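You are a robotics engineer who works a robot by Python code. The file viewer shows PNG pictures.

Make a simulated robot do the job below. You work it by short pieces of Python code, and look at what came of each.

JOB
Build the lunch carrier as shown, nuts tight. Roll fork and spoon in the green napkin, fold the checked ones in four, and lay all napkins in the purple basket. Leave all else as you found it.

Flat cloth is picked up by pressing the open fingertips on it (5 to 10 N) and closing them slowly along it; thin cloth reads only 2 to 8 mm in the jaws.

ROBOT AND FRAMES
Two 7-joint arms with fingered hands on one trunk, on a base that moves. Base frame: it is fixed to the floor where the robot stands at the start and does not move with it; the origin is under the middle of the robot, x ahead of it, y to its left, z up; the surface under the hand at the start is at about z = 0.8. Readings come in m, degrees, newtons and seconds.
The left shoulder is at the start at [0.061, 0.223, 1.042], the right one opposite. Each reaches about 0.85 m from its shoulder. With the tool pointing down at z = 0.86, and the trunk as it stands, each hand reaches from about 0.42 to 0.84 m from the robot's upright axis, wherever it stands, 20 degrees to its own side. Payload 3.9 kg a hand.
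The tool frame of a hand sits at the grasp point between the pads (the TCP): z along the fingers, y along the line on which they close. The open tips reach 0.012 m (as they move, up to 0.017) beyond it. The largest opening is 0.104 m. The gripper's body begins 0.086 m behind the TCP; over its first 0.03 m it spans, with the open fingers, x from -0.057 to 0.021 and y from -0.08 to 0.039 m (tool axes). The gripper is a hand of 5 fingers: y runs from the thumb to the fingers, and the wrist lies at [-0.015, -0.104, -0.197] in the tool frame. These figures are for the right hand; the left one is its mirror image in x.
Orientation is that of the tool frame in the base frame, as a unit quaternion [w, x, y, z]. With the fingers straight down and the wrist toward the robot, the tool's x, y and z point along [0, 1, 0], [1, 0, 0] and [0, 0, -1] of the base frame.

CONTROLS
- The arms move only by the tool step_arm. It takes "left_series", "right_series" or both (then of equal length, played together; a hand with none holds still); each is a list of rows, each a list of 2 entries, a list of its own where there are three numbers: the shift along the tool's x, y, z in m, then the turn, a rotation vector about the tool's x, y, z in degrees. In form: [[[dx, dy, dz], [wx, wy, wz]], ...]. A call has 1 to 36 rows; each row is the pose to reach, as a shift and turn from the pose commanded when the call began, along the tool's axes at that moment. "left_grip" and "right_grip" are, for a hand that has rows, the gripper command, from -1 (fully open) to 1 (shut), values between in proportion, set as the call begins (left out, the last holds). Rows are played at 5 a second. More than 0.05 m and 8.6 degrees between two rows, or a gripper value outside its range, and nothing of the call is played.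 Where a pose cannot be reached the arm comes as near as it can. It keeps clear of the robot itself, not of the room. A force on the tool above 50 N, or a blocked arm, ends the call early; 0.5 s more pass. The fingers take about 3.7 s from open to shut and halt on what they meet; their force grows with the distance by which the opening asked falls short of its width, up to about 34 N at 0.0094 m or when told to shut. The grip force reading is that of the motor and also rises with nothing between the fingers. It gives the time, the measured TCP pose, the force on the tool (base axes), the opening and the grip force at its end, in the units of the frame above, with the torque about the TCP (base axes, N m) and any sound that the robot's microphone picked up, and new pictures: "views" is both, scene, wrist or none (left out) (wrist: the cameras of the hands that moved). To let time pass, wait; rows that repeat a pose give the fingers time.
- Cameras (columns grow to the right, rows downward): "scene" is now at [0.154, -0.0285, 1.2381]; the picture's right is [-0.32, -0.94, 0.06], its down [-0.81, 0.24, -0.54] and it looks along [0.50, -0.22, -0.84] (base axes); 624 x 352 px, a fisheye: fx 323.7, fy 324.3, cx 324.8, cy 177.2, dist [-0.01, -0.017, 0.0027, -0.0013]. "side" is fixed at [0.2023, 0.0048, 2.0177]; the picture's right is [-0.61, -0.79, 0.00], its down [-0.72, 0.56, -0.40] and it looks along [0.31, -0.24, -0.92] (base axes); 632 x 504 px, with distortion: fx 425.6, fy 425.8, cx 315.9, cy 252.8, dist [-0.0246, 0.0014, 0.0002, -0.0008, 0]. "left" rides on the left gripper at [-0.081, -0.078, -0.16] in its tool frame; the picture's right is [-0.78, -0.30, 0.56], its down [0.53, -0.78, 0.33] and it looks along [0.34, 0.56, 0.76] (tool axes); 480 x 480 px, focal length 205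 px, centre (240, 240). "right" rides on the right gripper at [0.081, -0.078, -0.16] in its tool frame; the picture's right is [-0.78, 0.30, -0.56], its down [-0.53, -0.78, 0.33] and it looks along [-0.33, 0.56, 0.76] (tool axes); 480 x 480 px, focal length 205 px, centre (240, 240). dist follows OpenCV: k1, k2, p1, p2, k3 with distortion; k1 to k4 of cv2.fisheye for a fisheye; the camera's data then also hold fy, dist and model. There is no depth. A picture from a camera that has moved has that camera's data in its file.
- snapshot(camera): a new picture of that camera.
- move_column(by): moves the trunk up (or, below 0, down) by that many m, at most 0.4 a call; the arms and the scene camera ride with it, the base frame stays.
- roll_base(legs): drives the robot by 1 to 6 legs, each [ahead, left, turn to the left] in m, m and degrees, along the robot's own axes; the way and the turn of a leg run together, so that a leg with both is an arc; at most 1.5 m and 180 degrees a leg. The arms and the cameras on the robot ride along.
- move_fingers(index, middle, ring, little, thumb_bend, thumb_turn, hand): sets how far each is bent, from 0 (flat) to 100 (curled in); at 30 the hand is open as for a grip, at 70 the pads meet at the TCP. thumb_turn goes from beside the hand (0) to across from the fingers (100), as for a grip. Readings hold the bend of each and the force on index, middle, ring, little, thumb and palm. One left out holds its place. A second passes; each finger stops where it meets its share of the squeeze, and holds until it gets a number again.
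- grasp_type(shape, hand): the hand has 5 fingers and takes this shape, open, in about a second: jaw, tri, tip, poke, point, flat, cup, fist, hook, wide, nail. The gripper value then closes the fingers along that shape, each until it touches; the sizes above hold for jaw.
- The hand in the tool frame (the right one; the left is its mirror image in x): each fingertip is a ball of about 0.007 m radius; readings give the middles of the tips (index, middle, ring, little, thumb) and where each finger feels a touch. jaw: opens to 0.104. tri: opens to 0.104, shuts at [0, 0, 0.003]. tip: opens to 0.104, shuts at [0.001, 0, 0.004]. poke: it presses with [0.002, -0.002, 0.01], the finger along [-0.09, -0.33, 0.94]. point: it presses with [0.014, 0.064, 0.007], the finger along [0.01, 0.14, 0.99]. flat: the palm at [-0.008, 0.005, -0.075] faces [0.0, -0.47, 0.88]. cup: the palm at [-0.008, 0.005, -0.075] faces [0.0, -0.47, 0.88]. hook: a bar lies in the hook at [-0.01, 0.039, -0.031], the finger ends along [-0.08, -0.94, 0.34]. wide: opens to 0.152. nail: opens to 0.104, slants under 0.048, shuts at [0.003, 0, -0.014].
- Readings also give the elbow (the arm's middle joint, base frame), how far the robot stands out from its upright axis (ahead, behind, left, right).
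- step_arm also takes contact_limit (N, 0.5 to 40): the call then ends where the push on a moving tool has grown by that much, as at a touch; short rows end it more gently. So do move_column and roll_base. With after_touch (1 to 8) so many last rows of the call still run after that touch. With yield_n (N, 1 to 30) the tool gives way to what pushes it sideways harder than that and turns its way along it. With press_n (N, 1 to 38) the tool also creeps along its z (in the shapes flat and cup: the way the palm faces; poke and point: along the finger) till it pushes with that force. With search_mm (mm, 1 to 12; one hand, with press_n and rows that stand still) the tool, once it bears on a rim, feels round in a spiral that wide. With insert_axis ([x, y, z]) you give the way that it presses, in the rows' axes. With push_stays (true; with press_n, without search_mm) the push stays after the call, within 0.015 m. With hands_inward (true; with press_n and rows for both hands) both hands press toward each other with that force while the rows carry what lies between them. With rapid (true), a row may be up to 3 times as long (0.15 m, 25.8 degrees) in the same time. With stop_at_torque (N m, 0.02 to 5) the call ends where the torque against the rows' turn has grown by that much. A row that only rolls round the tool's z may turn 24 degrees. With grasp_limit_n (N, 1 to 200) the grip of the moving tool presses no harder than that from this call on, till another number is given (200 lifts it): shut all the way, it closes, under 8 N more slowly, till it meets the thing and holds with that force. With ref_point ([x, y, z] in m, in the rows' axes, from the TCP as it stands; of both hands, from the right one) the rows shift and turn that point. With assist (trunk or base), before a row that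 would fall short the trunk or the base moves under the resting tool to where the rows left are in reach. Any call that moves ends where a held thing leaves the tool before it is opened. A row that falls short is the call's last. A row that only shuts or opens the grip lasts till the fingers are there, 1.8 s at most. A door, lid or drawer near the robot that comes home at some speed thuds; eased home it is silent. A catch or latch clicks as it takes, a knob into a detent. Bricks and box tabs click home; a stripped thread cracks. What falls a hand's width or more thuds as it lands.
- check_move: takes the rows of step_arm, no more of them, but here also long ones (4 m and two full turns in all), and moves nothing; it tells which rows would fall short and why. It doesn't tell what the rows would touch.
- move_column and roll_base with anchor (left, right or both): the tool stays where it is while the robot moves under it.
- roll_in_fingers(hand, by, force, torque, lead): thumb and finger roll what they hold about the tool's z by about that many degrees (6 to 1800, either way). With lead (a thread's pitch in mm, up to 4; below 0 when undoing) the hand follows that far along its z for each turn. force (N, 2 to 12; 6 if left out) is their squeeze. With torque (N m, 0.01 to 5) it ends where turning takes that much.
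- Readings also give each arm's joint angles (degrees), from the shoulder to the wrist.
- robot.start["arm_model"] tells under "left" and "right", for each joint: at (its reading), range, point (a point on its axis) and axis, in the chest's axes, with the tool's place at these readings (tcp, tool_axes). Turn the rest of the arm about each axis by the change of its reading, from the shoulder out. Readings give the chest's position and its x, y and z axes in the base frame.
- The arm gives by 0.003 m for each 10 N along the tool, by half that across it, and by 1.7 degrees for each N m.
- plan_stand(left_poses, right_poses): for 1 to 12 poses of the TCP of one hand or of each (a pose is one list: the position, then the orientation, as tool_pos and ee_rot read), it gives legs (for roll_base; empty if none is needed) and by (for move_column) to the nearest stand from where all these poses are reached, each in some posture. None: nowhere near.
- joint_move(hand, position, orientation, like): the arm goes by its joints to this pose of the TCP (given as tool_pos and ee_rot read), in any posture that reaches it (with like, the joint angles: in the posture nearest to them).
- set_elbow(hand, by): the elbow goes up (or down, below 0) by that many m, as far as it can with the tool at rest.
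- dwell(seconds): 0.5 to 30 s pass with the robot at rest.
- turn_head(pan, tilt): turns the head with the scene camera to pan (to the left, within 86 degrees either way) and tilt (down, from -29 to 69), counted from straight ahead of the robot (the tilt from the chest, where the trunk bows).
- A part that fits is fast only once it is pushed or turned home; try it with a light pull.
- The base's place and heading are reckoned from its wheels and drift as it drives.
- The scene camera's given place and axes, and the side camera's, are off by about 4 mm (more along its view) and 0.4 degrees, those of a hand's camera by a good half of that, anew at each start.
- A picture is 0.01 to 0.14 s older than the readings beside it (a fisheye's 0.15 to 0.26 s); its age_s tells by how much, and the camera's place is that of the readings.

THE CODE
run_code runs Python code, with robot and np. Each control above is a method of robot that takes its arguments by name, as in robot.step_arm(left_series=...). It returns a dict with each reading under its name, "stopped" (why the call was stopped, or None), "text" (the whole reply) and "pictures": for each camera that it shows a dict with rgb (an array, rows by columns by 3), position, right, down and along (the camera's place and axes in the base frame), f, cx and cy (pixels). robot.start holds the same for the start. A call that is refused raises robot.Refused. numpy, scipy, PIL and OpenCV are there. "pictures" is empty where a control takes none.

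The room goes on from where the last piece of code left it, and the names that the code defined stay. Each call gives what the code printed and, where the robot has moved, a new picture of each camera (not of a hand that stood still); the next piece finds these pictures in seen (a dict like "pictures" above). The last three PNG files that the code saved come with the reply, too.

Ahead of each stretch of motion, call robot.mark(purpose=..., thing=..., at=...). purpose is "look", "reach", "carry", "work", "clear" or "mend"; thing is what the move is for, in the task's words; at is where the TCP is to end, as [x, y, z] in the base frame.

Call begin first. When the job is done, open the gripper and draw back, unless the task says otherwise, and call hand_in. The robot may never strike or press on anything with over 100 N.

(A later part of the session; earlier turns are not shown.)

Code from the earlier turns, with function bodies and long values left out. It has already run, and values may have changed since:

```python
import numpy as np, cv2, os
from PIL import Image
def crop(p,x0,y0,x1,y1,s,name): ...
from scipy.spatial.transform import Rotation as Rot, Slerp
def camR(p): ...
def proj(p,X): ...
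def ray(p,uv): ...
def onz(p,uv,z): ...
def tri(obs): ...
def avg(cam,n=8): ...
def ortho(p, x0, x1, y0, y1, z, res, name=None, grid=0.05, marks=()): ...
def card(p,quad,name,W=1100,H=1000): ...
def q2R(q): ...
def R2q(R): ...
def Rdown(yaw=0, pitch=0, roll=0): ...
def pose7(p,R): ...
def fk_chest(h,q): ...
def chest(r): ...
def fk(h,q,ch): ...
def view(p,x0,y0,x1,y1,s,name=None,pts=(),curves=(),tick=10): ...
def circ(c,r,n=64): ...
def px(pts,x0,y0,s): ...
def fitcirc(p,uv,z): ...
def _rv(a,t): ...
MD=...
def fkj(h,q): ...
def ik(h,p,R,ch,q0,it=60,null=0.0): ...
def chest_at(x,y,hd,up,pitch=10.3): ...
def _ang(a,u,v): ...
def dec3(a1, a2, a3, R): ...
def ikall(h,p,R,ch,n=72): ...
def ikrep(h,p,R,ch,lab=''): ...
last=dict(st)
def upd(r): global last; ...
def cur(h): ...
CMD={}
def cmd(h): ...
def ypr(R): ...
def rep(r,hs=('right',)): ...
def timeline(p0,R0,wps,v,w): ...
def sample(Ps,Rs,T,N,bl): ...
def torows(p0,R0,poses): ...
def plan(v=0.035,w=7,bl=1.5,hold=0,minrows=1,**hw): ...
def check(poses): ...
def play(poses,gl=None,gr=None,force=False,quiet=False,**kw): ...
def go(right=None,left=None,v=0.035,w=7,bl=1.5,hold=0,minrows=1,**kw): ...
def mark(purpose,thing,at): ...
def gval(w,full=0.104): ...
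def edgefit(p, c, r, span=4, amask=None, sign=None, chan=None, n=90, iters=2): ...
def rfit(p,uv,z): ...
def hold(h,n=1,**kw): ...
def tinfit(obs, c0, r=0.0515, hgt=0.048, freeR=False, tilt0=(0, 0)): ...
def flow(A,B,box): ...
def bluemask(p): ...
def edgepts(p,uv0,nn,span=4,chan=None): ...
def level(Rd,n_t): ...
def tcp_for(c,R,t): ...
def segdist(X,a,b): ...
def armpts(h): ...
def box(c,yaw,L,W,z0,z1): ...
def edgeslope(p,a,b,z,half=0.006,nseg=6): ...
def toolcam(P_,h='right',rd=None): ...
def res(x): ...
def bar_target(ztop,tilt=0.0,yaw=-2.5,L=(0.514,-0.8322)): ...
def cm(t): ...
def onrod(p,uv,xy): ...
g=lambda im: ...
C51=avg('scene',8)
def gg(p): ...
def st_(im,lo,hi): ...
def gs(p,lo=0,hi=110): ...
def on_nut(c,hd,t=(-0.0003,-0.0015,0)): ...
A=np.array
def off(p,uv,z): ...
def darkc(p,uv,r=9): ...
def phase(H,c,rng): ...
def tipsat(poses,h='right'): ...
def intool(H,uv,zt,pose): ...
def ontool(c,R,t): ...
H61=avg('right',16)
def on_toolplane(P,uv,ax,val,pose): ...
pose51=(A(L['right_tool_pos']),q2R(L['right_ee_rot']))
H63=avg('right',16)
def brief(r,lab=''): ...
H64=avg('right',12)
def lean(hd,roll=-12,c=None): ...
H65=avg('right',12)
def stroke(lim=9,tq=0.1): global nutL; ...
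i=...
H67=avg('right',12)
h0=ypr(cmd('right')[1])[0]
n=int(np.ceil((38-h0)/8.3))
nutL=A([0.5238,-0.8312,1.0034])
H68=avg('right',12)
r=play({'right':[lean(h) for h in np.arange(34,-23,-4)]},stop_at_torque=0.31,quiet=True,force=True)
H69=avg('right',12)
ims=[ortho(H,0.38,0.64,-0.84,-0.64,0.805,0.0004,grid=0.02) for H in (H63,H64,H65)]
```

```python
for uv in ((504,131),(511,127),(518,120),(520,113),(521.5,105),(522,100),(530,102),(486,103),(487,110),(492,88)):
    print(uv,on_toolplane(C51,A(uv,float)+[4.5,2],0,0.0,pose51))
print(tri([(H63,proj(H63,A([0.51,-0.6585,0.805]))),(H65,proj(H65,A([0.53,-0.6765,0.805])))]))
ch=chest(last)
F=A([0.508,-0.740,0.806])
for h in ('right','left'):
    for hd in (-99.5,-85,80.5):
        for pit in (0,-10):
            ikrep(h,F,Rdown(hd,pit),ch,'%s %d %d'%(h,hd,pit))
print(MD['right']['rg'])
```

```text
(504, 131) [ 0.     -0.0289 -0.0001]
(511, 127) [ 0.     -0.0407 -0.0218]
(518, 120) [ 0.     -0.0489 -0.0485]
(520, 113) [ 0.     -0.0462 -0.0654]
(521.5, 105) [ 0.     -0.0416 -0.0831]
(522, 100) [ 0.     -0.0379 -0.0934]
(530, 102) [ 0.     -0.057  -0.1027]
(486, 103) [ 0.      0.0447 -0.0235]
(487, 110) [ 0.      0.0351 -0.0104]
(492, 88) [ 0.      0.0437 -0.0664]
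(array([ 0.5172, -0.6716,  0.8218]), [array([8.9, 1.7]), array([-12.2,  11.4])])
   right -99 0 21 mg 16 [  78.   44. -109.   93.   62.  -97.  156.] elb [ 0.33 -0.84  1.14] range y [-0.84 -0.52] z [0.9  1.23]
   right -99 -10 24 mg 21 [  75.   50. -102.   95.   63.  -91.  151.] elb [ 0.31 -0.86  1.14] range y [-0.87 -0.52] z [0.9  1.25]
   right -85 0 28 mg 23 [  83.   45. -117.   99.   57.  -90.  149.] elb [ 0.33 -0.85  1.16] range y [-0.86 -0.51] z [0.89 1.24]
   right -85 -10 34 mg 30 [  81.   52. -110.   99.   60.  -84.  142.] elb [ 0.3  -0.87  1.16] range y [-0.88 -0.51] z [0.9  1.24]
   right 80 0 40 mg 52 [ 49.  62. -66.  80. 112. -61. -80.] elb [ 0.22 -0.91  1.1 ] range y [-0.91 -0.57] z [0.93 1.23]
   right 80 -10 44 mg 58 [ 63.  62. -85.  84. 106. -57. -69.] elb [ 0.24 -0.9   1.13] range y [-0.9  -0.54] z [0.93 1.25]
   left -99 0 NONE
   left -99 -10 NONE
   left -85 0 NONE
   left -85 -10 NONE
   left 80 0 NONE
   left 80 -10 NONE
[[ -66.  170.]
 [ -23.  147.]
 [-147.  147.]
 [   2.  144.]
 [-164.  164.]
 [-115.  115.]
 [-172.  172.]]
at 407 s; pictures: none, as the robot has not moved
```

```python
D70=avg('side',6)
ortho(D70,-0.9,0.5,-1.1,0.6,0.0,0.002,'a.png',grid=0.2)
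ortho(D70,0.2,1.0,-0.75,0.55,0.803,0.001,'b.png',grid=0.05)
c0,C0=chest(last); print(c0,C0)
def ch_up(x,y,hd=0):
    Rz=Rot.from_euler('z',hd,degrees=True).as_matrix()
    return A([x,y,0])+Rz@A([-0.021,0,1.2036]), Rz@Rot.from_euler('y',-1.2,degrees=True).as_matrix()
def mg(h,p,R,ch):
    s=[x for x in ikall(h,p,R,ch,n=36) if x[1][5]<0 and x[2][2]>0.93]
    return -1 if not s else int(max(x[0] for x in s))
for lab,chf in (('up',lambda x,y:ch_up(x,y)),('mid',lambda x,y:chest_at(x,y,0,0.075,5)),('low',lambda x,y:chest_at(x,y,0,0))):
  for bx in (0.0,-0.08,-0.16):
    ch=chf(bx,-0.11); print(lab,bx)
    for X in (0.32,0.42,0.53):
        print('   x',X,'R',[mg('right',A([X,-0.09,0.83]),Rdown(0,pt),ch) for pt in (45,20,0,-30,-60,-85)],'L',[mg('left',A([X,0.03,0.83]),Rdown(0,pt),ch) for pt in (45,20,0,-30,-60,-85)])
```

```text
[ 0.0543 -0.403   1.2044] [[ 0.9998  0.0014  0.0199]
 [-0.0014  1.     -0.0006]
 [-0.0199  0.0006  0.9998]]
up 0.0
   x 0.32 R [12, 11, 23, 37, 33, 19] L [19, 7, 8, 24, 34, 22]
   x 0.42 R [23, 26, 35, 35, 22, -1] L [28, 20, 24, 41, 32, -1]
   x 0.53 R [36, 37, 35, 24, -1, -1] L [43, 39, 47, 43, -1, -1]
up -0.08
   x 0.32 R [21, 24, 33, 36, 25, -1] L [25, 17, 21, 40, 32, 9]
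   x 0.42 R [37, 35, 37, 28, -1, -1] L [38, 33, 40, 44, -1, -1]
   x 0.53 R [31, 32, 27, -1, -1, -1] L [55, 55, 51, 24, -1, -1]
up -0.16
   x 0.32 R [35, 34, 37, 31, -1, -1] L [35, 30, 36, 45, 28, -1]
   x 0.42 R [33, 34, 31, -1, -1, -1] L [53, 50, 54, 38, -1, -1]
   x 0.53 R [22, 21, -1, -1, -1, -1] L [46, 45, 37, -1, -1, -1]
mid 0.0
   x 0.32 R [1, 4, 11, 25, 36, 24] L [1, -1, -1, 10, 31, 25]
   x 0.42 R [-1, 19, 24, 36, 29, 10] L [8, 2, 9, 30, 30, 16]
   x 0.53 R [19, 30, 36, 32, -1, -1] L [23, 22, 31, 42, 23, -1]
mid -0.08
   x 0.32 R [-1, 16, 21, 36, 31, 16] L [6, -1, 5, 26, 29, 16]
   x 0.42 R [15, 25, 37, 34, 18, -1] L [18, 16, 24, 39, 27, -1]
   x 0.53 R [35, 37, 34, 20, -1, -1] L [37, 38, 49, 40, -1, -1]
mid -0.16
   x 0.32 R [12, 24, 34, 35, 22, -1] L [15, 12, 20, 38, 26, -1]
   x 0.42 R [31, 36, 36, 26, -1, -1] L [31, 32, 42, 41, -1, -1]
   x 0.53 R [33, 32, 25, -1, -1, -1] L [54, 55, 49, -1, -1, -1]
low 0.0
   x 0.32 R [-1, 3, 8, 24, 34, 22] L [-1, -1, -1, 8, 28, 20]
   x 0.42 R [-1, 14, 21, 37, 29, 10] L [-1, -1, 6, 29, 25, 11]
   x 0.53 R [13, 30, 38, 32, 8, -1] L [13, 16, 28, 36, 20, -1]
low -0.08
   x 0.32 R [-1, 11, 18, 38, 31, 12] L [-1, -1, 2, 24, 27, 15]
   x 0.42 R [10, 26, 35, 33, 19, -1] L [8, 11, 22, 34, 21, -1]
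   x 0.53 R [28, 37, 35, 21, -1, -1] L [29, 34, 45, 37, -1, -1]
low -0.16
   x 0.32 R [9, 22, 32, 35, 22, -1] L [5, 7, 18, 34, 24, 0]
   x 0.42 R [22, 36, 37, 26, -1, -1] L [23, 27, 40, 38, -1, -1]
   x 0.53 R [35, 33, 27, -1, -1, -1] L [46, 53, 49, -1, -1, -1]
at 407 s; pictures: a.png, b.png
```

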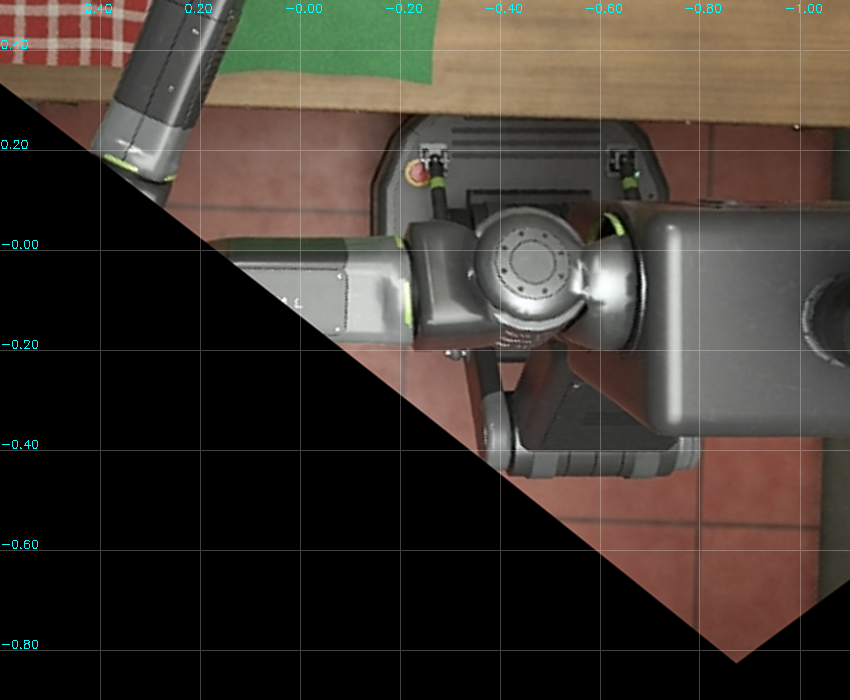

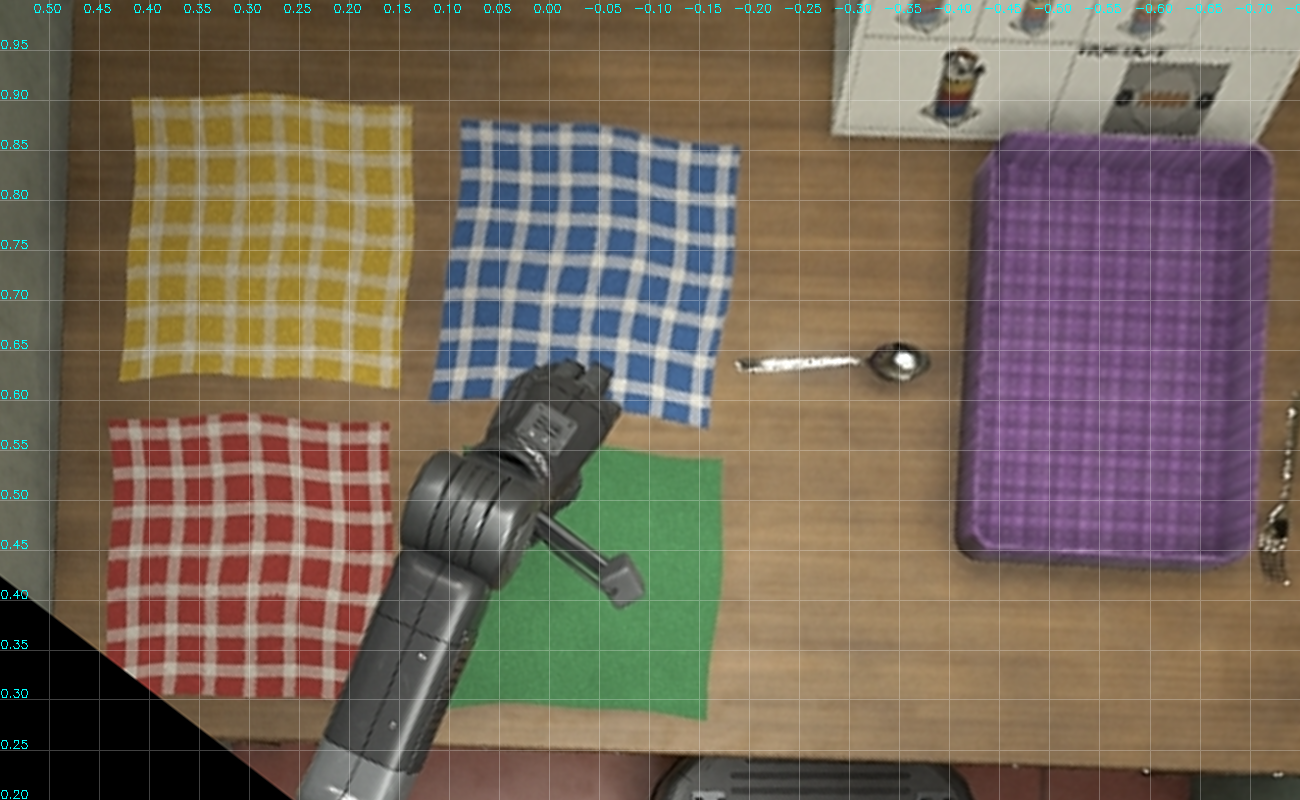

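```python
p0,R0=cur('right'); CMD.pop('right',None)
mark('clear','second nut',[0.51,-0.73,1.03])
hold('right',1,gr=gval(0.045),grasp_limit_n=8,quiet=True); print(last['right_grip_width'],last['right_finger forces'])
assert last['right_grip_width']>0.038
CMD.pop('right',None); p0,R0=cur('right')
r=go(right=[(p0+[0,0.002,0.035],R0,0.015),(A([0.52,-0.79,1.055]),Rdown(-15,0,-6)),(A([0.51,-0.725,1.02]),Rdown(-50))],v=0.03,w=8)
C70=avg('scene',6)
r=upd(robot.grasp_type(shape='nail',hand='right')); print(r['right_fingertips'],r['right_bend'],r['right_grip_width'])
r=upd(robot.grasp_type(shape='nail',hand='left')); print(r['left_fingertips'],r['left_bend'])
view(gg(C70),400,90,530,225,6,'a.png');
```

```text
0.0449 [0.1, 0.1, 0.0, 0.0, 0.1, 0.1]
t 411.9 stopped: None
   * right joints allow a turn about the tool's z of : [90.0, -260.0]
  right [0.5099, -0.7244, 1.0201] ypr [-49.9   0.1  -0.1] F [-0.3, -0.7, -0.1] M [0.1, -0.05, 0.04] w 0.0449 gf 0.0
     ff [0.0, 0.0, 0.0, 0.0, 0.0, 0.0] q [66.3, 58.5, -57.2, 122.7, 46.4, -114.7, 95.7] elb [0.268, -0.896, 1.135]
[[-0.0004, 0.058, 0.003], [-0.0085, -0.0041, -0.0467], [-0.0252, -0.0073, -0.0557], [-0.0361, -0.0087, -0.0624], [-0.0006, -0.0587, 0.0017]] [31.0, 93.0, 95.0, 96.0, 33.0, 97.0] 0.094
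[[-0.0005, 0.0587, 0.0014], [0.0084, -0.0036, -0.0431], [0.0248, -0.0071, -0.0506], [0.0373, -0.0098, -0.0566], [0.0002, -0.0589, 0.0017]] [31.0, 90.0, 92.0, 93.0, 30.0, 97.0]
at 414 s; pictures: scene, right, left, side, a.png
```

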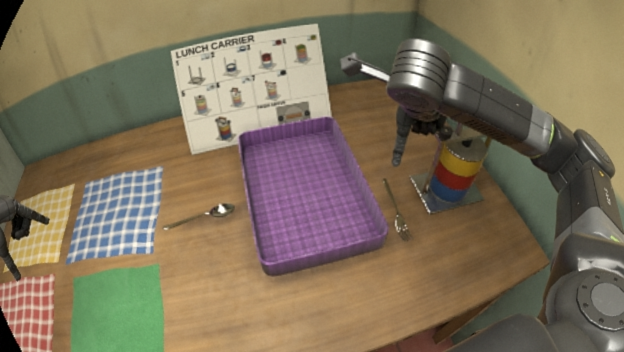

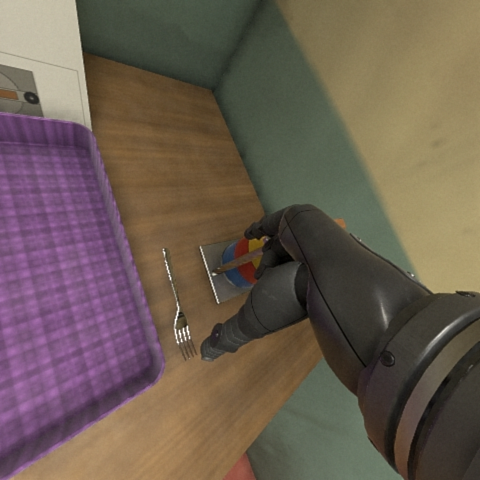

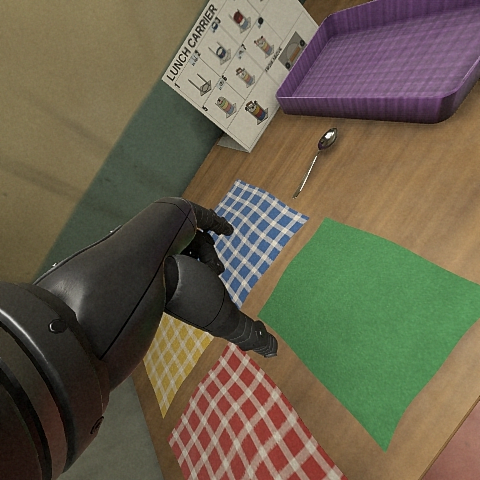

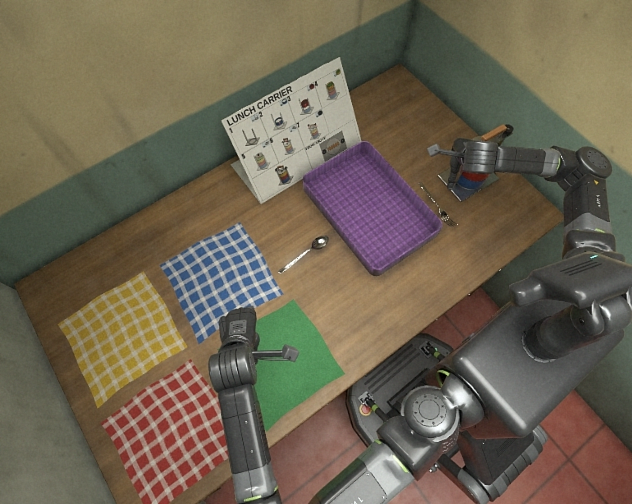

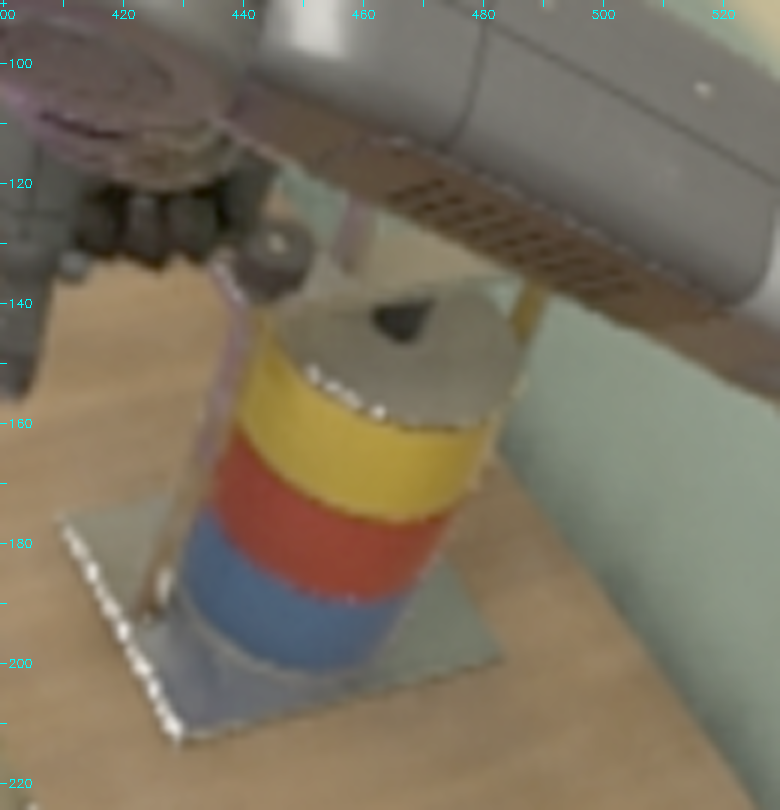

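```python
L70=avg('left',12); H70=avg('right',12)
ims=[ortho(P,0.56,0.72,-0.42,-0.14,0.806,0.0004,grid=0.02) for P in (L70,H61,H63,D70)]
Image.fromarray(np.vstack([np.hstack(ims[:2]),np.hstack(ims[2:])])).save('a.png')
ortho(H70,0.38,0.64,-0.84,-0.64,0.805,0.0004,'b.png',grid=0.02)
Rf=Rdown(-99.5); Rs=Rdown(3)
fk_=A([0.508,-0.740,0.806]); sp_=A([0.638,-0.297,0.808])
P=plan(right=[(A([0.508,-0.735,0.95]),Rdown(-80)),(fk_+[0,0,0.07],Rf)],left=[(A([0.56,-0.17,0.98]),Rdown(-12)),(sp_+[0,0,0.05],Rs)],v=0.035)
print(len(P['right']),tipsat(P),tipsat(P,'left'))
P2=plan(right=[(A([0.508,-0.735,0.95]),Rdown(-80)),(fk_+[0,0,0.07],Rf),(fk_+[0,0,-0.01],Rf)])
print(tipsat(P2))
```

```text
13 (array([-0.0006, -0.0006, -0.0002]), ['every row is in reach']) (array([0.0011, 0.0018, 0.0046]), ['every row is in reach'])
(array([-0.0006, -0.0006, -0.0002]), ['every row is in reach'])
at 418 s; pictures: scene, side, a.png, b.png
```

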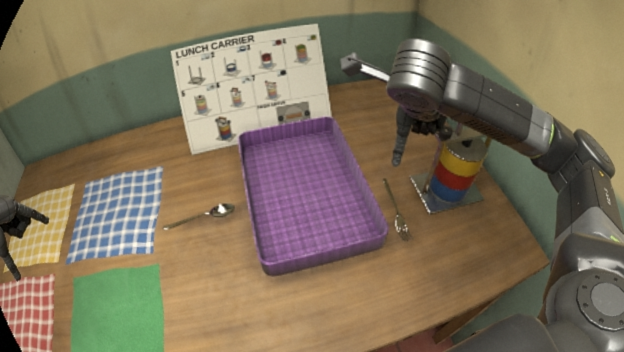

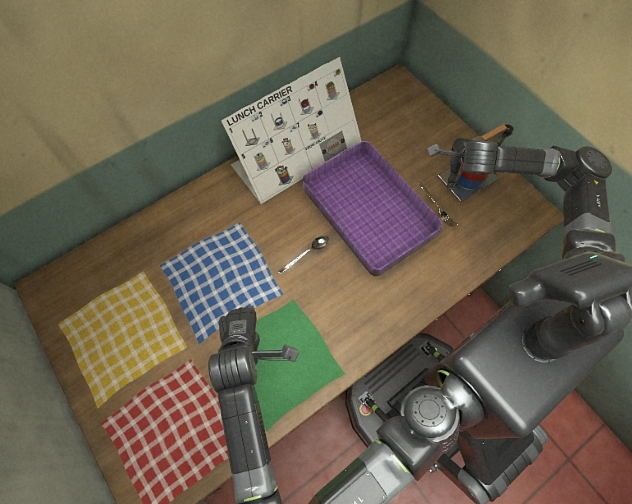

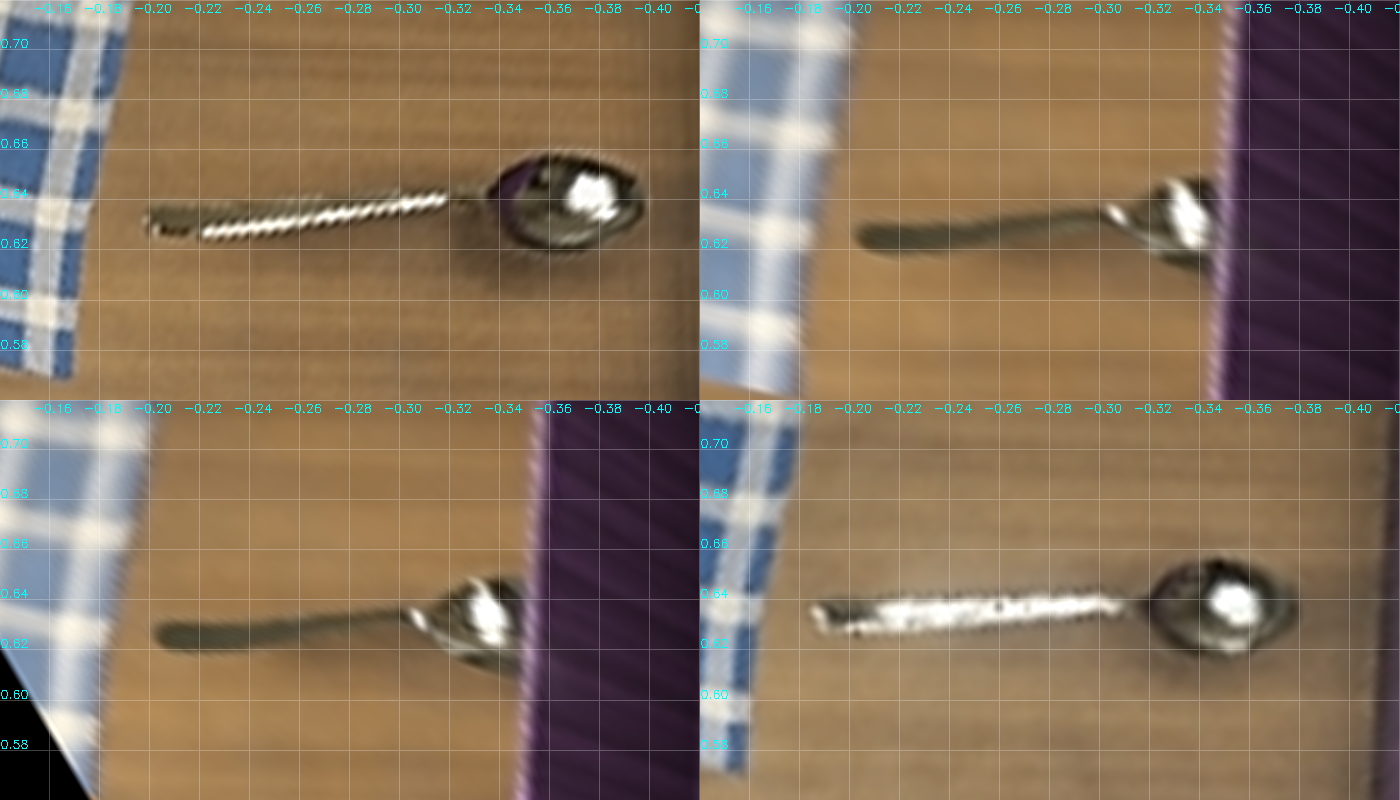

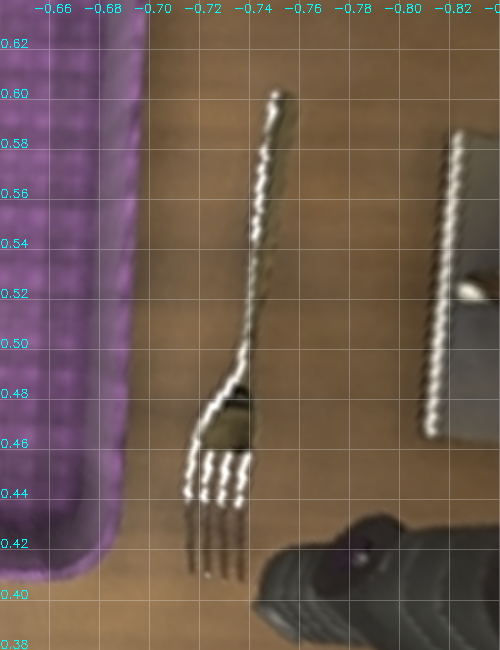

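```python
CMD.pop('left',None)
Rs=Rdown(2); sp_=A([0.633,-0.300,0.808])
mark('reach','fork and spoon',fk_)
r=go(right=[(A([0.508,-0.735,0.95]),Rdown(-80)),(fk_+[0,0,0.07],Rf)],left=[(A([0.56,-0.17,0.98]),Rdown(-12)),(sp_+[0,0,0.04],Rs)],v=0.03,gl=gval(0.02),gr=gval(0.02))
print(r['right_fingertips'],r['right_bend']); print(r['left_fingertips'],r['left_bend'])
H71=avg('right',12); L71=avg('left',12)
print(last['right_fingertips'])
Image.fromarray(np.hstack([view(gg(H71),120,180,330,400,4),view(gg(L71),150,180,360,400,4)])).save('a.png')
```

```text
t 421.7 stopped: None
   * left joints allow a turn about the tool's z of : [120.0, -110.0]
   * right joints allow a turn about the tool's z of : [30.0, -120.0]
  right [0.5085, -0.7415, 0.8755] ypr [-99.6   0.1  -0.3] F [-0.2, -0.2, 0.1] M [0.04, -0.03, 0.01] w 0.0199 gf 0.1
     ff [0.0, 0.0, 0.0, 0.0, 0.0, 0.1] q [77.8, 48.5, -95.6, 100.0, 61.4, -109.6, 151.8] elb [0.32, -0.858, 1.149]
  left [0.6331, -0.2994, 0.8471] ypr [1.9 0.  0.3] F [-0.1, -0.2, 0.0] M [0.01, -0.01, 0.01] w 0.0199 gf 0.1
     ff [0.1, 0.0, 0.0, 0.0, 0.0, 0.1] q [59.6, 28.4, -73.9, 90.4, 29.3, -72.7, 65.2] elb [0.352, -0.041, 1.054]
[[0.0028, 0.0164, -0.0128], [-0.0087, -0.0039, -0.047], [-0.0252, -0.0073, -0.0557], [-0.0363, -0.0083, -0.061], [0.0011, -0.0181, -0.0152]] [72.0, 93.0, 95.0, 96.0, 50.0, 100.0]
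[[-0.0037, 0.0167, -0.0133], [0.0093, -0.0041, -0.0469], [0.0253, -0.0068, -0.0551], [0.0354, -0.0083, -0.0618], [-0.0033, -0.0179, -0.0147]] [72.0, 93.0, 95.0, 96.0, 50.0, 100.0]
[[0.0028, 0.0164, -0.0128], [-0.0087, -0.0039, -0.047], [-0.0252, -0.0073, -0.0557], [-0.0363, -0.0083, -0.061], [0.0011, -0.0181, -0.0152]]
at 422 s; pictures: scene, right, left, side, a.png
```

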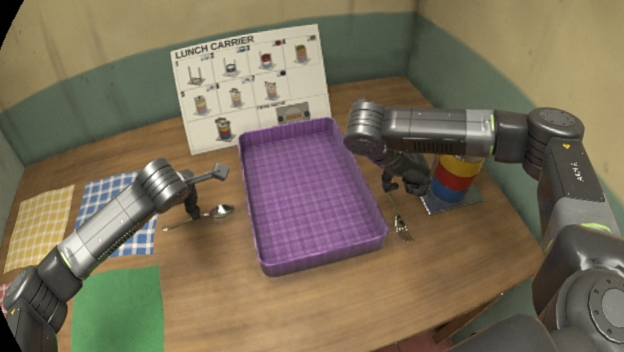

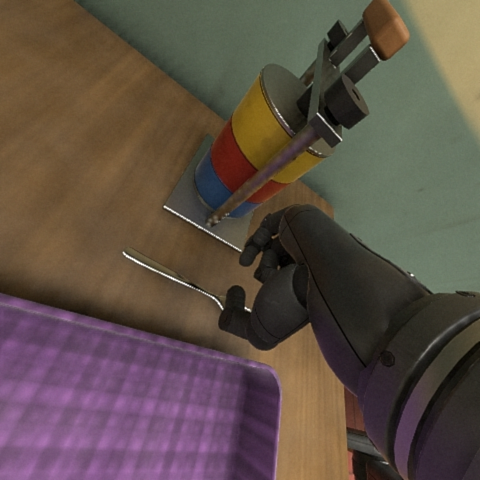

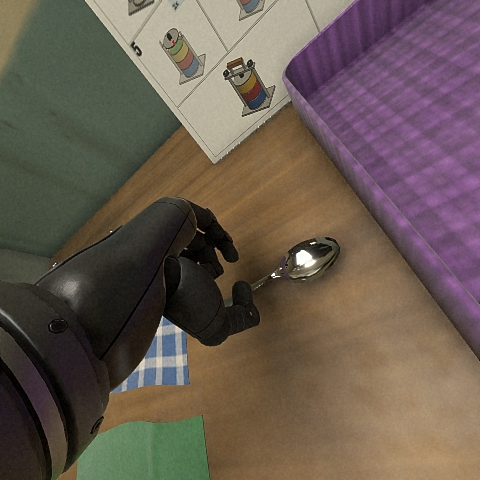

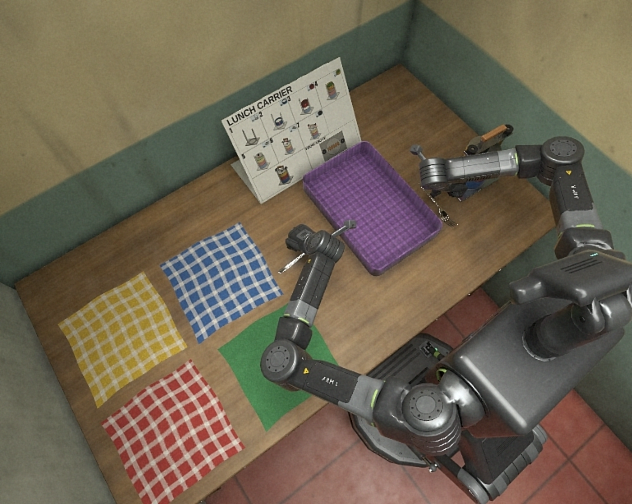

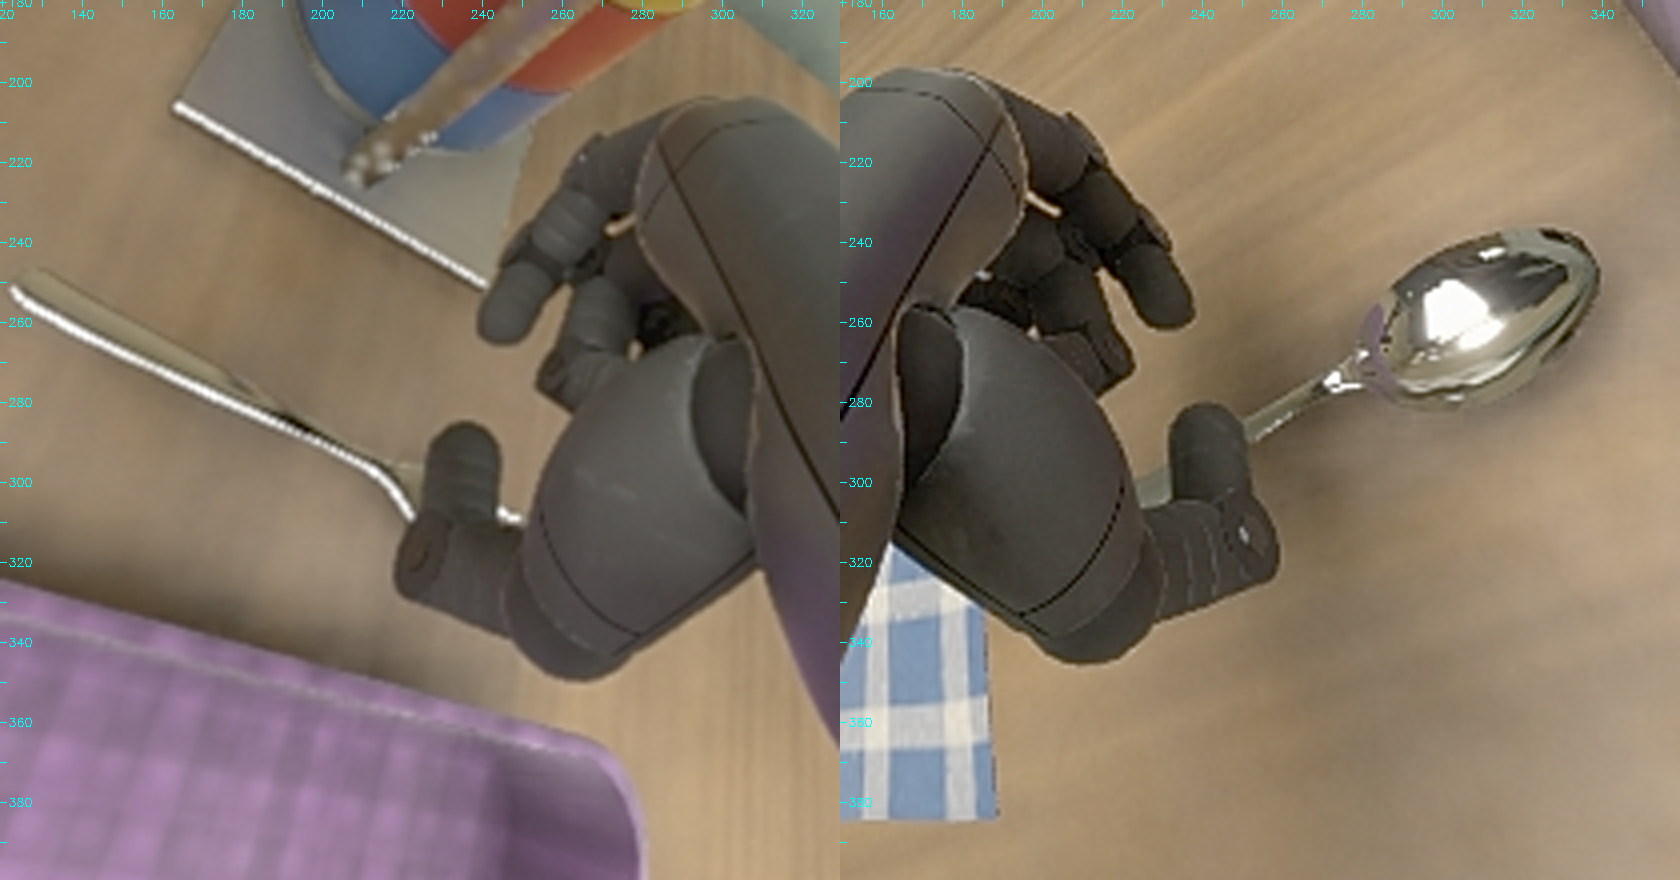

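```python
pr=cur('right'); pl=cur('left')
for uv in ((234,293),(228,318),(263,332),(264,349)):
    print(uv,[on_toolplane(H71,uv,0,x,pr) for x in (0.001,0.006)])
print('left thumb tip',on_toolplane(L71,(242,289),0,-0.0033,pl),'index',on_toolplane(L71,(231,253),0,-0.0037,pl))
print('right index',on_toolplane(H71,(246,258),0,0.0028,pr))
for z in (0.845,0.85,0.855,0.86,0.865):
    print(z,'H71',onz(H71,A([200,342.5]),z),'H70',onz(H70,proj(H70,A([0.51,-0.6935,0.805])),z),'H63',onz(H63,proj(H63,A([0.51,-0.6595,0.805])),z))
a=ortho(H71,0.44,0.62,-0.80,-0.66,0.807,0.00025,grid=0.01)
b=ortho(L71,0.57,0.69,-0.40,-0.24,0.812,0.00025,grid=0.01)
Image.fromarray(a).save('a.png'); Image.fromarray(b).save('b.png')
view(H71,290,40,400,170,7,'c.png');
```

```text
(234, 293) [array([ 0.001 , -0.0161, -0.0079]), array([ 0.006 , -0.0199, -0.0175])]
(228, 318) [array([ 0.001 , -0.038 , -0.0119]), array([ 0.006 , -0.0405, -0.0213])]
(263, 332) [array([ 0.001 , -0.0483, -0.0584]), array([ 0.006 , -0.0501, -0.0649])]
(264, 349) [array([ 0.001 , -0.0573, -0.0626]), array([ 0.006 , -0.0585, -0.0687])]
left thumb tip [-0.0033 -0.0171 -0.0152] index [-0.0037  0.0199 -0.0143]
right index [ 0.0028  0.0181 -0.0115]
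0.845 H71 [ 0.5153 -0.685   0.845 ] H70 [ 0.5111 -0.685   0.845 ] H63 [ 0.4994 -0.6769  0.845 ]
0.85 H71 [ 0.5176 -0.6849  0.85  ] H70 [ 0.5112 -0.6839  0.85  ] H63 [ 0.4981 -0.679   0.85  ]
0.855 H71 [ 0.5199 -0.6847  0.855 ] H70 [ 0.5114 -0.6828  0.855 ] H63 [ 0.4967 -0.6812  0.855 ]
0.86 H71 [ 0.5221 -0.6845  0.86  ] H70 [ 0.5115 -0.6818  0.86  ] H63 [ 0.4954 -0.6834  0.86  ]
0.865 H71 [ 0.5244 -0.6844  0.865 ] H70 [ 0.5117 -0.6807  0.865 ] H63 [ 0.4941 -0.6855  0.865 ]
at 422 s; pictures: a.png, b.png, c.png
```

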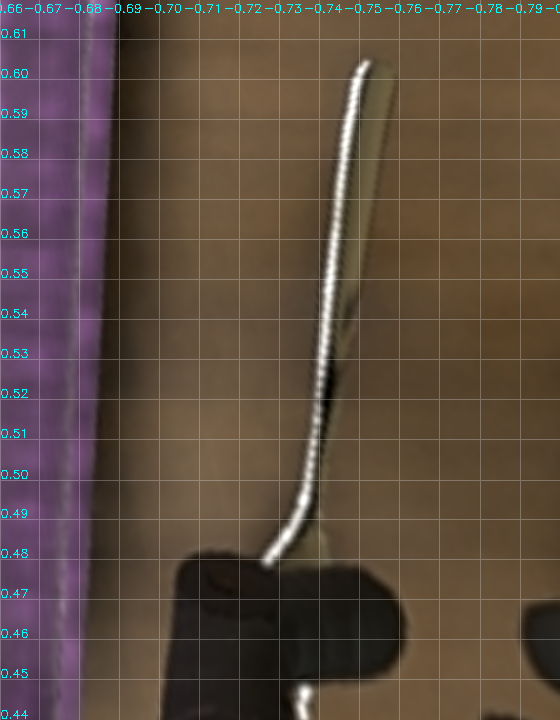

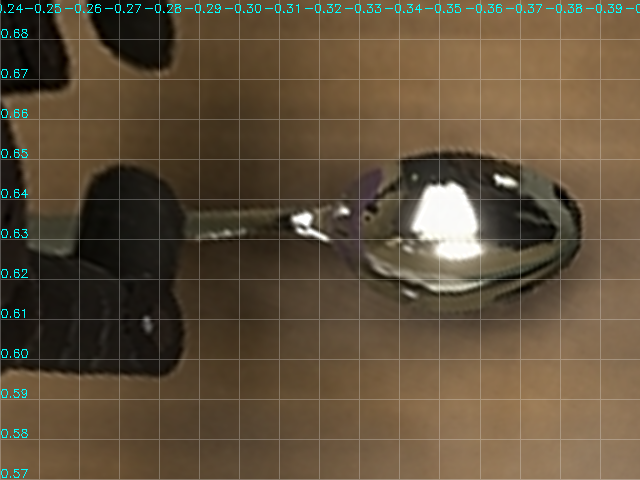

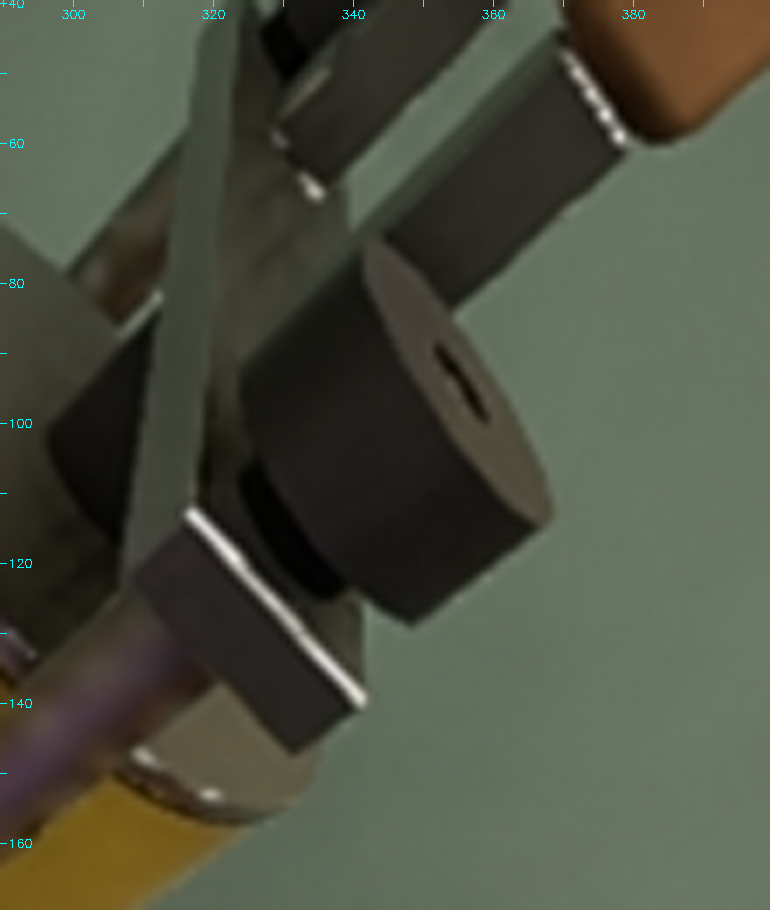

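```python
Rf=Rdown(-106,-1); Rs=Rdown(0)
tf=A([0.513,-0.744,0.8135])-Rf@A([0.002,-0.0008,-0.014]); ts=A([0.633,-0.299,0.8138])-Rs@A([-0.0035,-0.0006,-0.014])
CMD.clear(); print(tf,ts)
r=go(right=[(tf+[0,-0.002,0.035],Rf),(tf,Rf)],left=[(ts+[0,0,0.025],Rs),(ts,Rs)],v=0.005,bl=1,contact_limit=1.5)
H72=avg('right',12); L72=avg('left',12)
Image.fromarray(np.hstack([view(gg(H72),160,200,330,400,5),view(gg(L72),170,200,340,400,5)])).save('a.png')
```

```text
[ 0.5109 -0.744   0.7995] [ 0.6336 -0.2955  0.7998]
t 426.1 stopped: None
   * left joints allow a turn about the tool's z of : [110.0, -100.0]
   * right joints allow a turn about the tool's z of : [30.0, -130.0]
  right [0.5105, -0.7436, 0.8003] ypr [-105.7   -1.     0.2] F [-0.7, -0.3, -0.2] M [0.03, -0.09, 0.04] w 0.0199 gf 0.2
     ff [0.0, 0.0, 0.1, 0.0, 0.1, 0.0] q [70.5, 44.7, -97.1, 90.3, 59.4, -101.9, 156.6] elb [0.325, -0.842, 1.115]
  left [0.6336, -0.2955, 0.7999] ypr [-0.2  0.  -0.2] F [0.0, -0.2, 0.2] M [0.01, 0.04, 0.0] w 0.0199 gf 0.0
     ff [0.1, 0.1, 0.0, 0.0, 0.0, 0.1] q [55.6, 28.0, -74.8, 85.8, 26.5, -65.3, 63.7] elb [0.341, -0.043, 1.035]
at 426 s; pictures: scene, right, left, side, a.png
```

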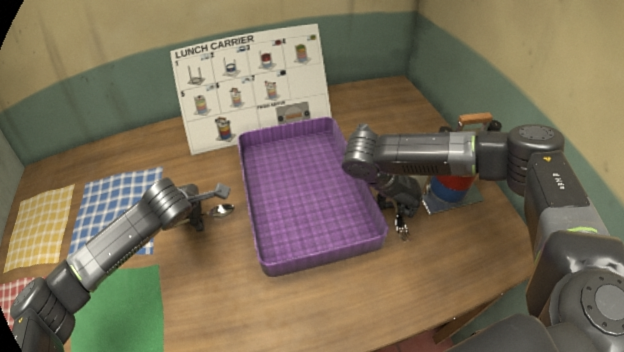

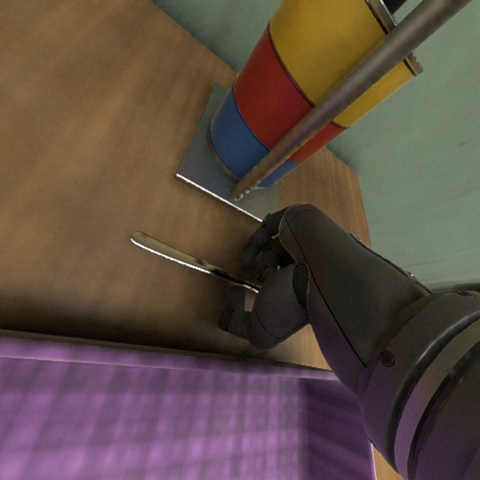

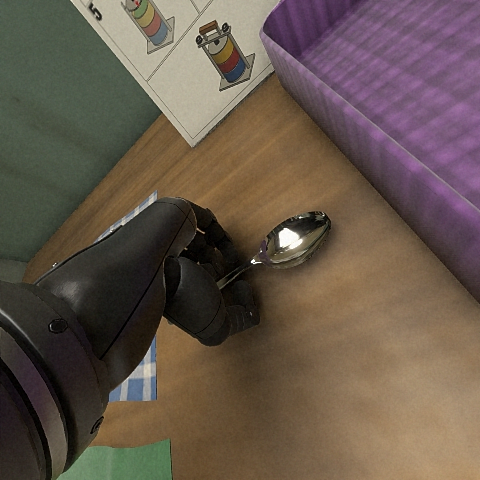

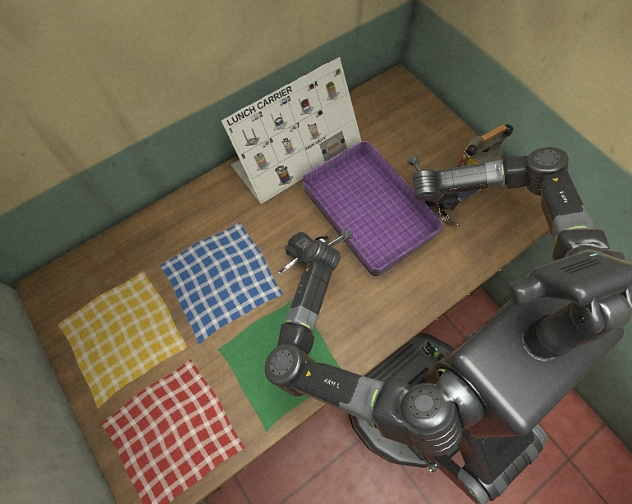

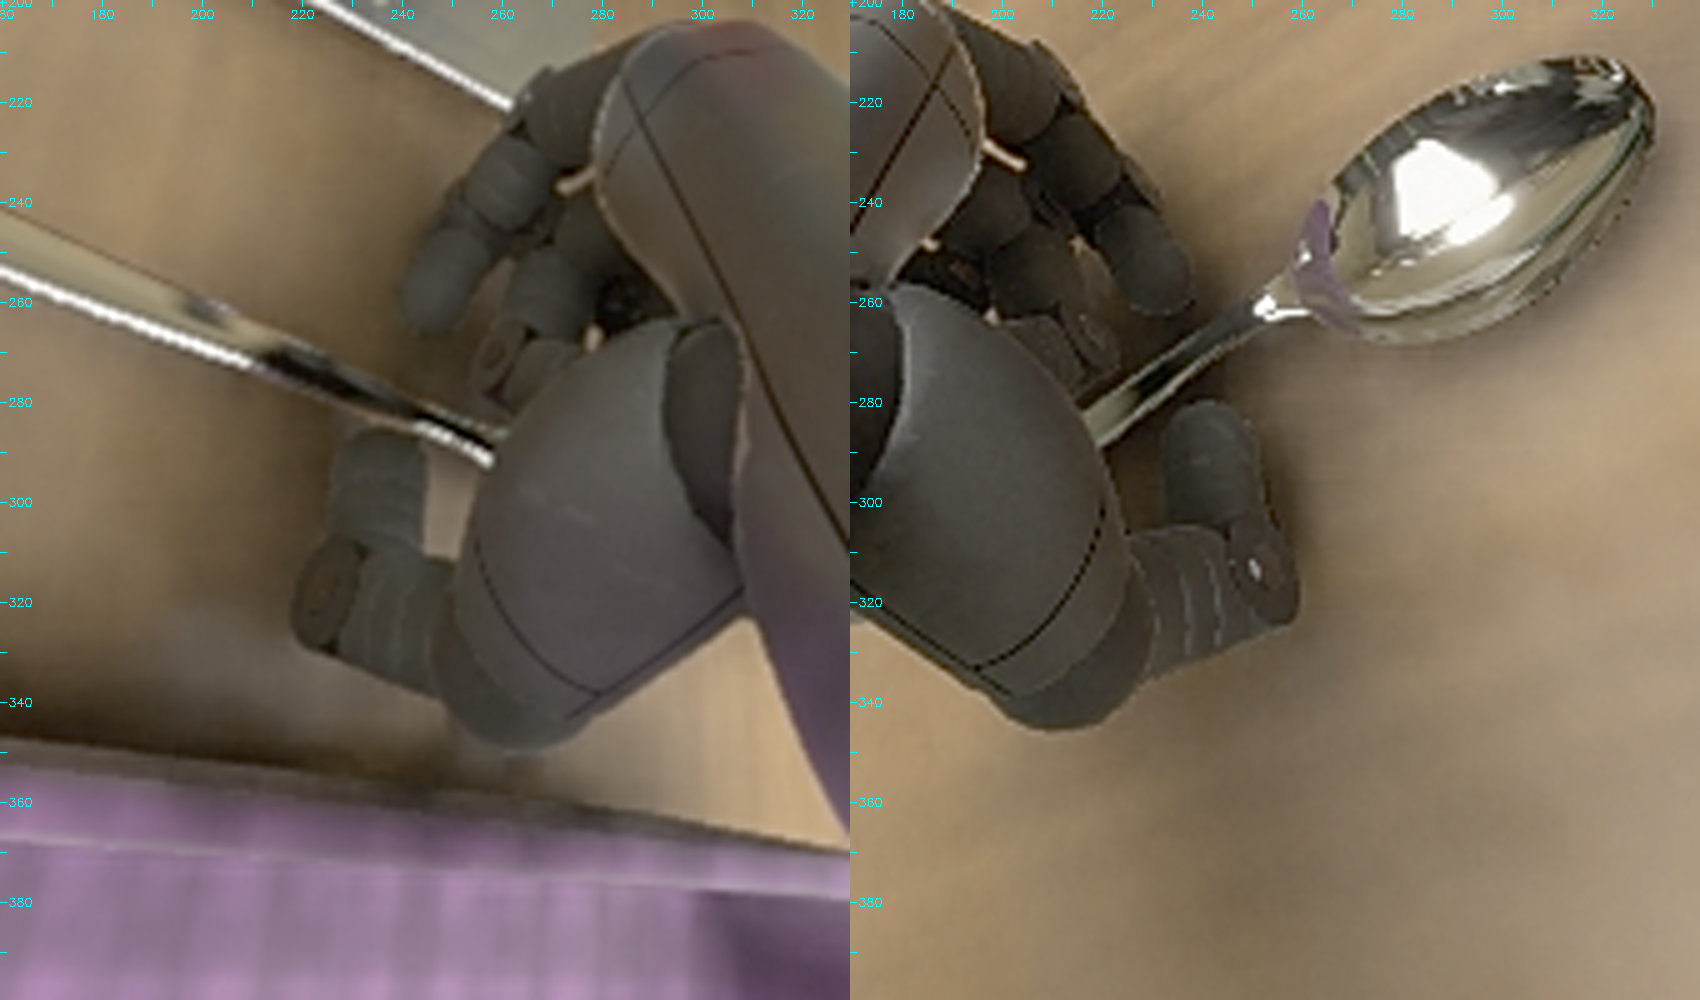

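```python
r=play({'right':[cmd('right')]*3},press_n=3,force=True)
r=play({'right':[cmd('right')]*2},press_n=3,gr=1,grasp_limit_n=5,force=True); print(r['right_fingertips'])
r=hold('left',1,gl=1,grasp_limit_n=5); print(r['left_fingertips'])
r=upd(robot.dwell(seconds=0.5)); print(r['right_finger forces'],r['left_finger forces'],r['right_fingertips'],r['left_fingertips'],r.get('right_touch'),r.get('left_touch'))
H73=avg('right',12); L73=avg('left',12)
Image.fromarray(np.hstack([view(gg(H73),120,200,290,400,5),view(gg(L73),170,200,340,400,5)])).save('a.png')
```

```text
t 427.1 stopped: None
   * left_mean force : [-0.01, -0.25, 0.26]
   * right_mean force : [-0.76, -0.29, 0.15]
   * right joints allow a turn about the tool's z of : [30.0, -130.0]
  right [0.5103, -0.7435, 0.7971] ypr [-105.7   -0.9    0.1] F [-0.8, -0.3, 0.3] M [0.06, -0.12, 0.04] w 0.0199 gf 0.0
     ff [0.0, 0.1, 0.0, 0.1, 0.0, 0.0] q [70.2, 44.5, -97.1, 90.0, 59.2, -101.6, 156.5] elb [0.325, -0.841, 1.113]
t 429.0 stopped: None
   * left_mean force : [-0.01, -0.19, 0.23]
   * right_mean force : [-1.13, -1.1, 3.56]
   * right_touch : [[0.0034, 0.0007, -0.0121], None, None, None, [0.0025, -0.0065, -0.0121]]
   * right joints allow a turn about the tool's z of : [30.0, -130.0]
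  right [0.5106, -0.7431, 0.7969] ypr [-105.7   -1.     0.2] F [-1.1, -0.8, 3.8] M [0.11, -0.12, 0.03] w 0.0023 gf 5.2
     ff [4.8, 0.0, 0.1, 0.0, 4.6, 0.1] q [70.1, 44.4, -97.1, 89.9, 59.2, -101.6, 156.5] elb [0.325, -0.841, 1.113]
[[0.0057, 0.0066, -0.0137], [-0.0091, -0.0035, -0.0551], [-0.0255, -0.0066, -0.062], [-0.0361, -0.0073, -0.0682], [0.001, -0.0122, -0.0162]]
t 430.6 stopped: None
   * left_mean force : [0.0, -0.2, 0.23]
   * left_touch : [[-0.0043, 0.0017, -0.0146], None, None, None, [-0.0033, -0.0053, -0.0169]]
   * right_mean force : [-1.13, -0.94, 3.72]
   * right_touch : [[0.0038, 0.0008, -0.0123], None, None, None, [0.0036, -0.0062, -0.0123]]
   * left joints allow a turn about the tool's z of : [110.0, -100.0]
  left [0.6336, -0.2953, 0.7999] ypr [-0.2  0.  -0.2] F [0.1, -0.2, 0.3] M [0.02, 0.05, 0.01] w 0.0023 gf 5.0
     ff [3.6, 0.0, 0.0, 0.0, 3.6, 0.0] q [55.6, 28.0, -74.8, 85.7, 26.5, -65.3, 63.7] elb [0.341, -0.043, 1.035]
[[-0.0041, 0.0064, -0.0136], [0.0094, -0.0031, -0.0516], [0.025, -0.0071, -0.0598], [0.0364, -0.0079, -0.0647], [-0.0025, -0.0109, -0.0165]]
[4.8, 0.1, 0.1, 0.1, 4.6, 0.1] [3.5, 0.0, 0.1, 0.0, 3.8, 0.0] [[0.0057, 0.0066, -0.0137], [-0.0089, -0.0039, -0.057], [-0.0247, -0.0052, -0.0636], [-0.0371, -0.0059, -0.0683], [0.001, -0.0122, -0.0162]] [[-0.0044, 0.0062, -0.0144], [0.0089, -0.0034, -0.0556], [0.025, -0.0075, -0.0625], [0.0366, -0.0063, -0.0686], [-0.0025, -0.0109, -0.0165]] [[0.0034, 0.0011, -0.0117], None, None, None, [0.0031, -0.0057, -0.0128]] [[-0.004, 0.0009, -0.0147], None, None, None, [-0.0028, -0.0051, -0.016]]
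at 431 s; pictures: scene, right, left, side, a.png
```

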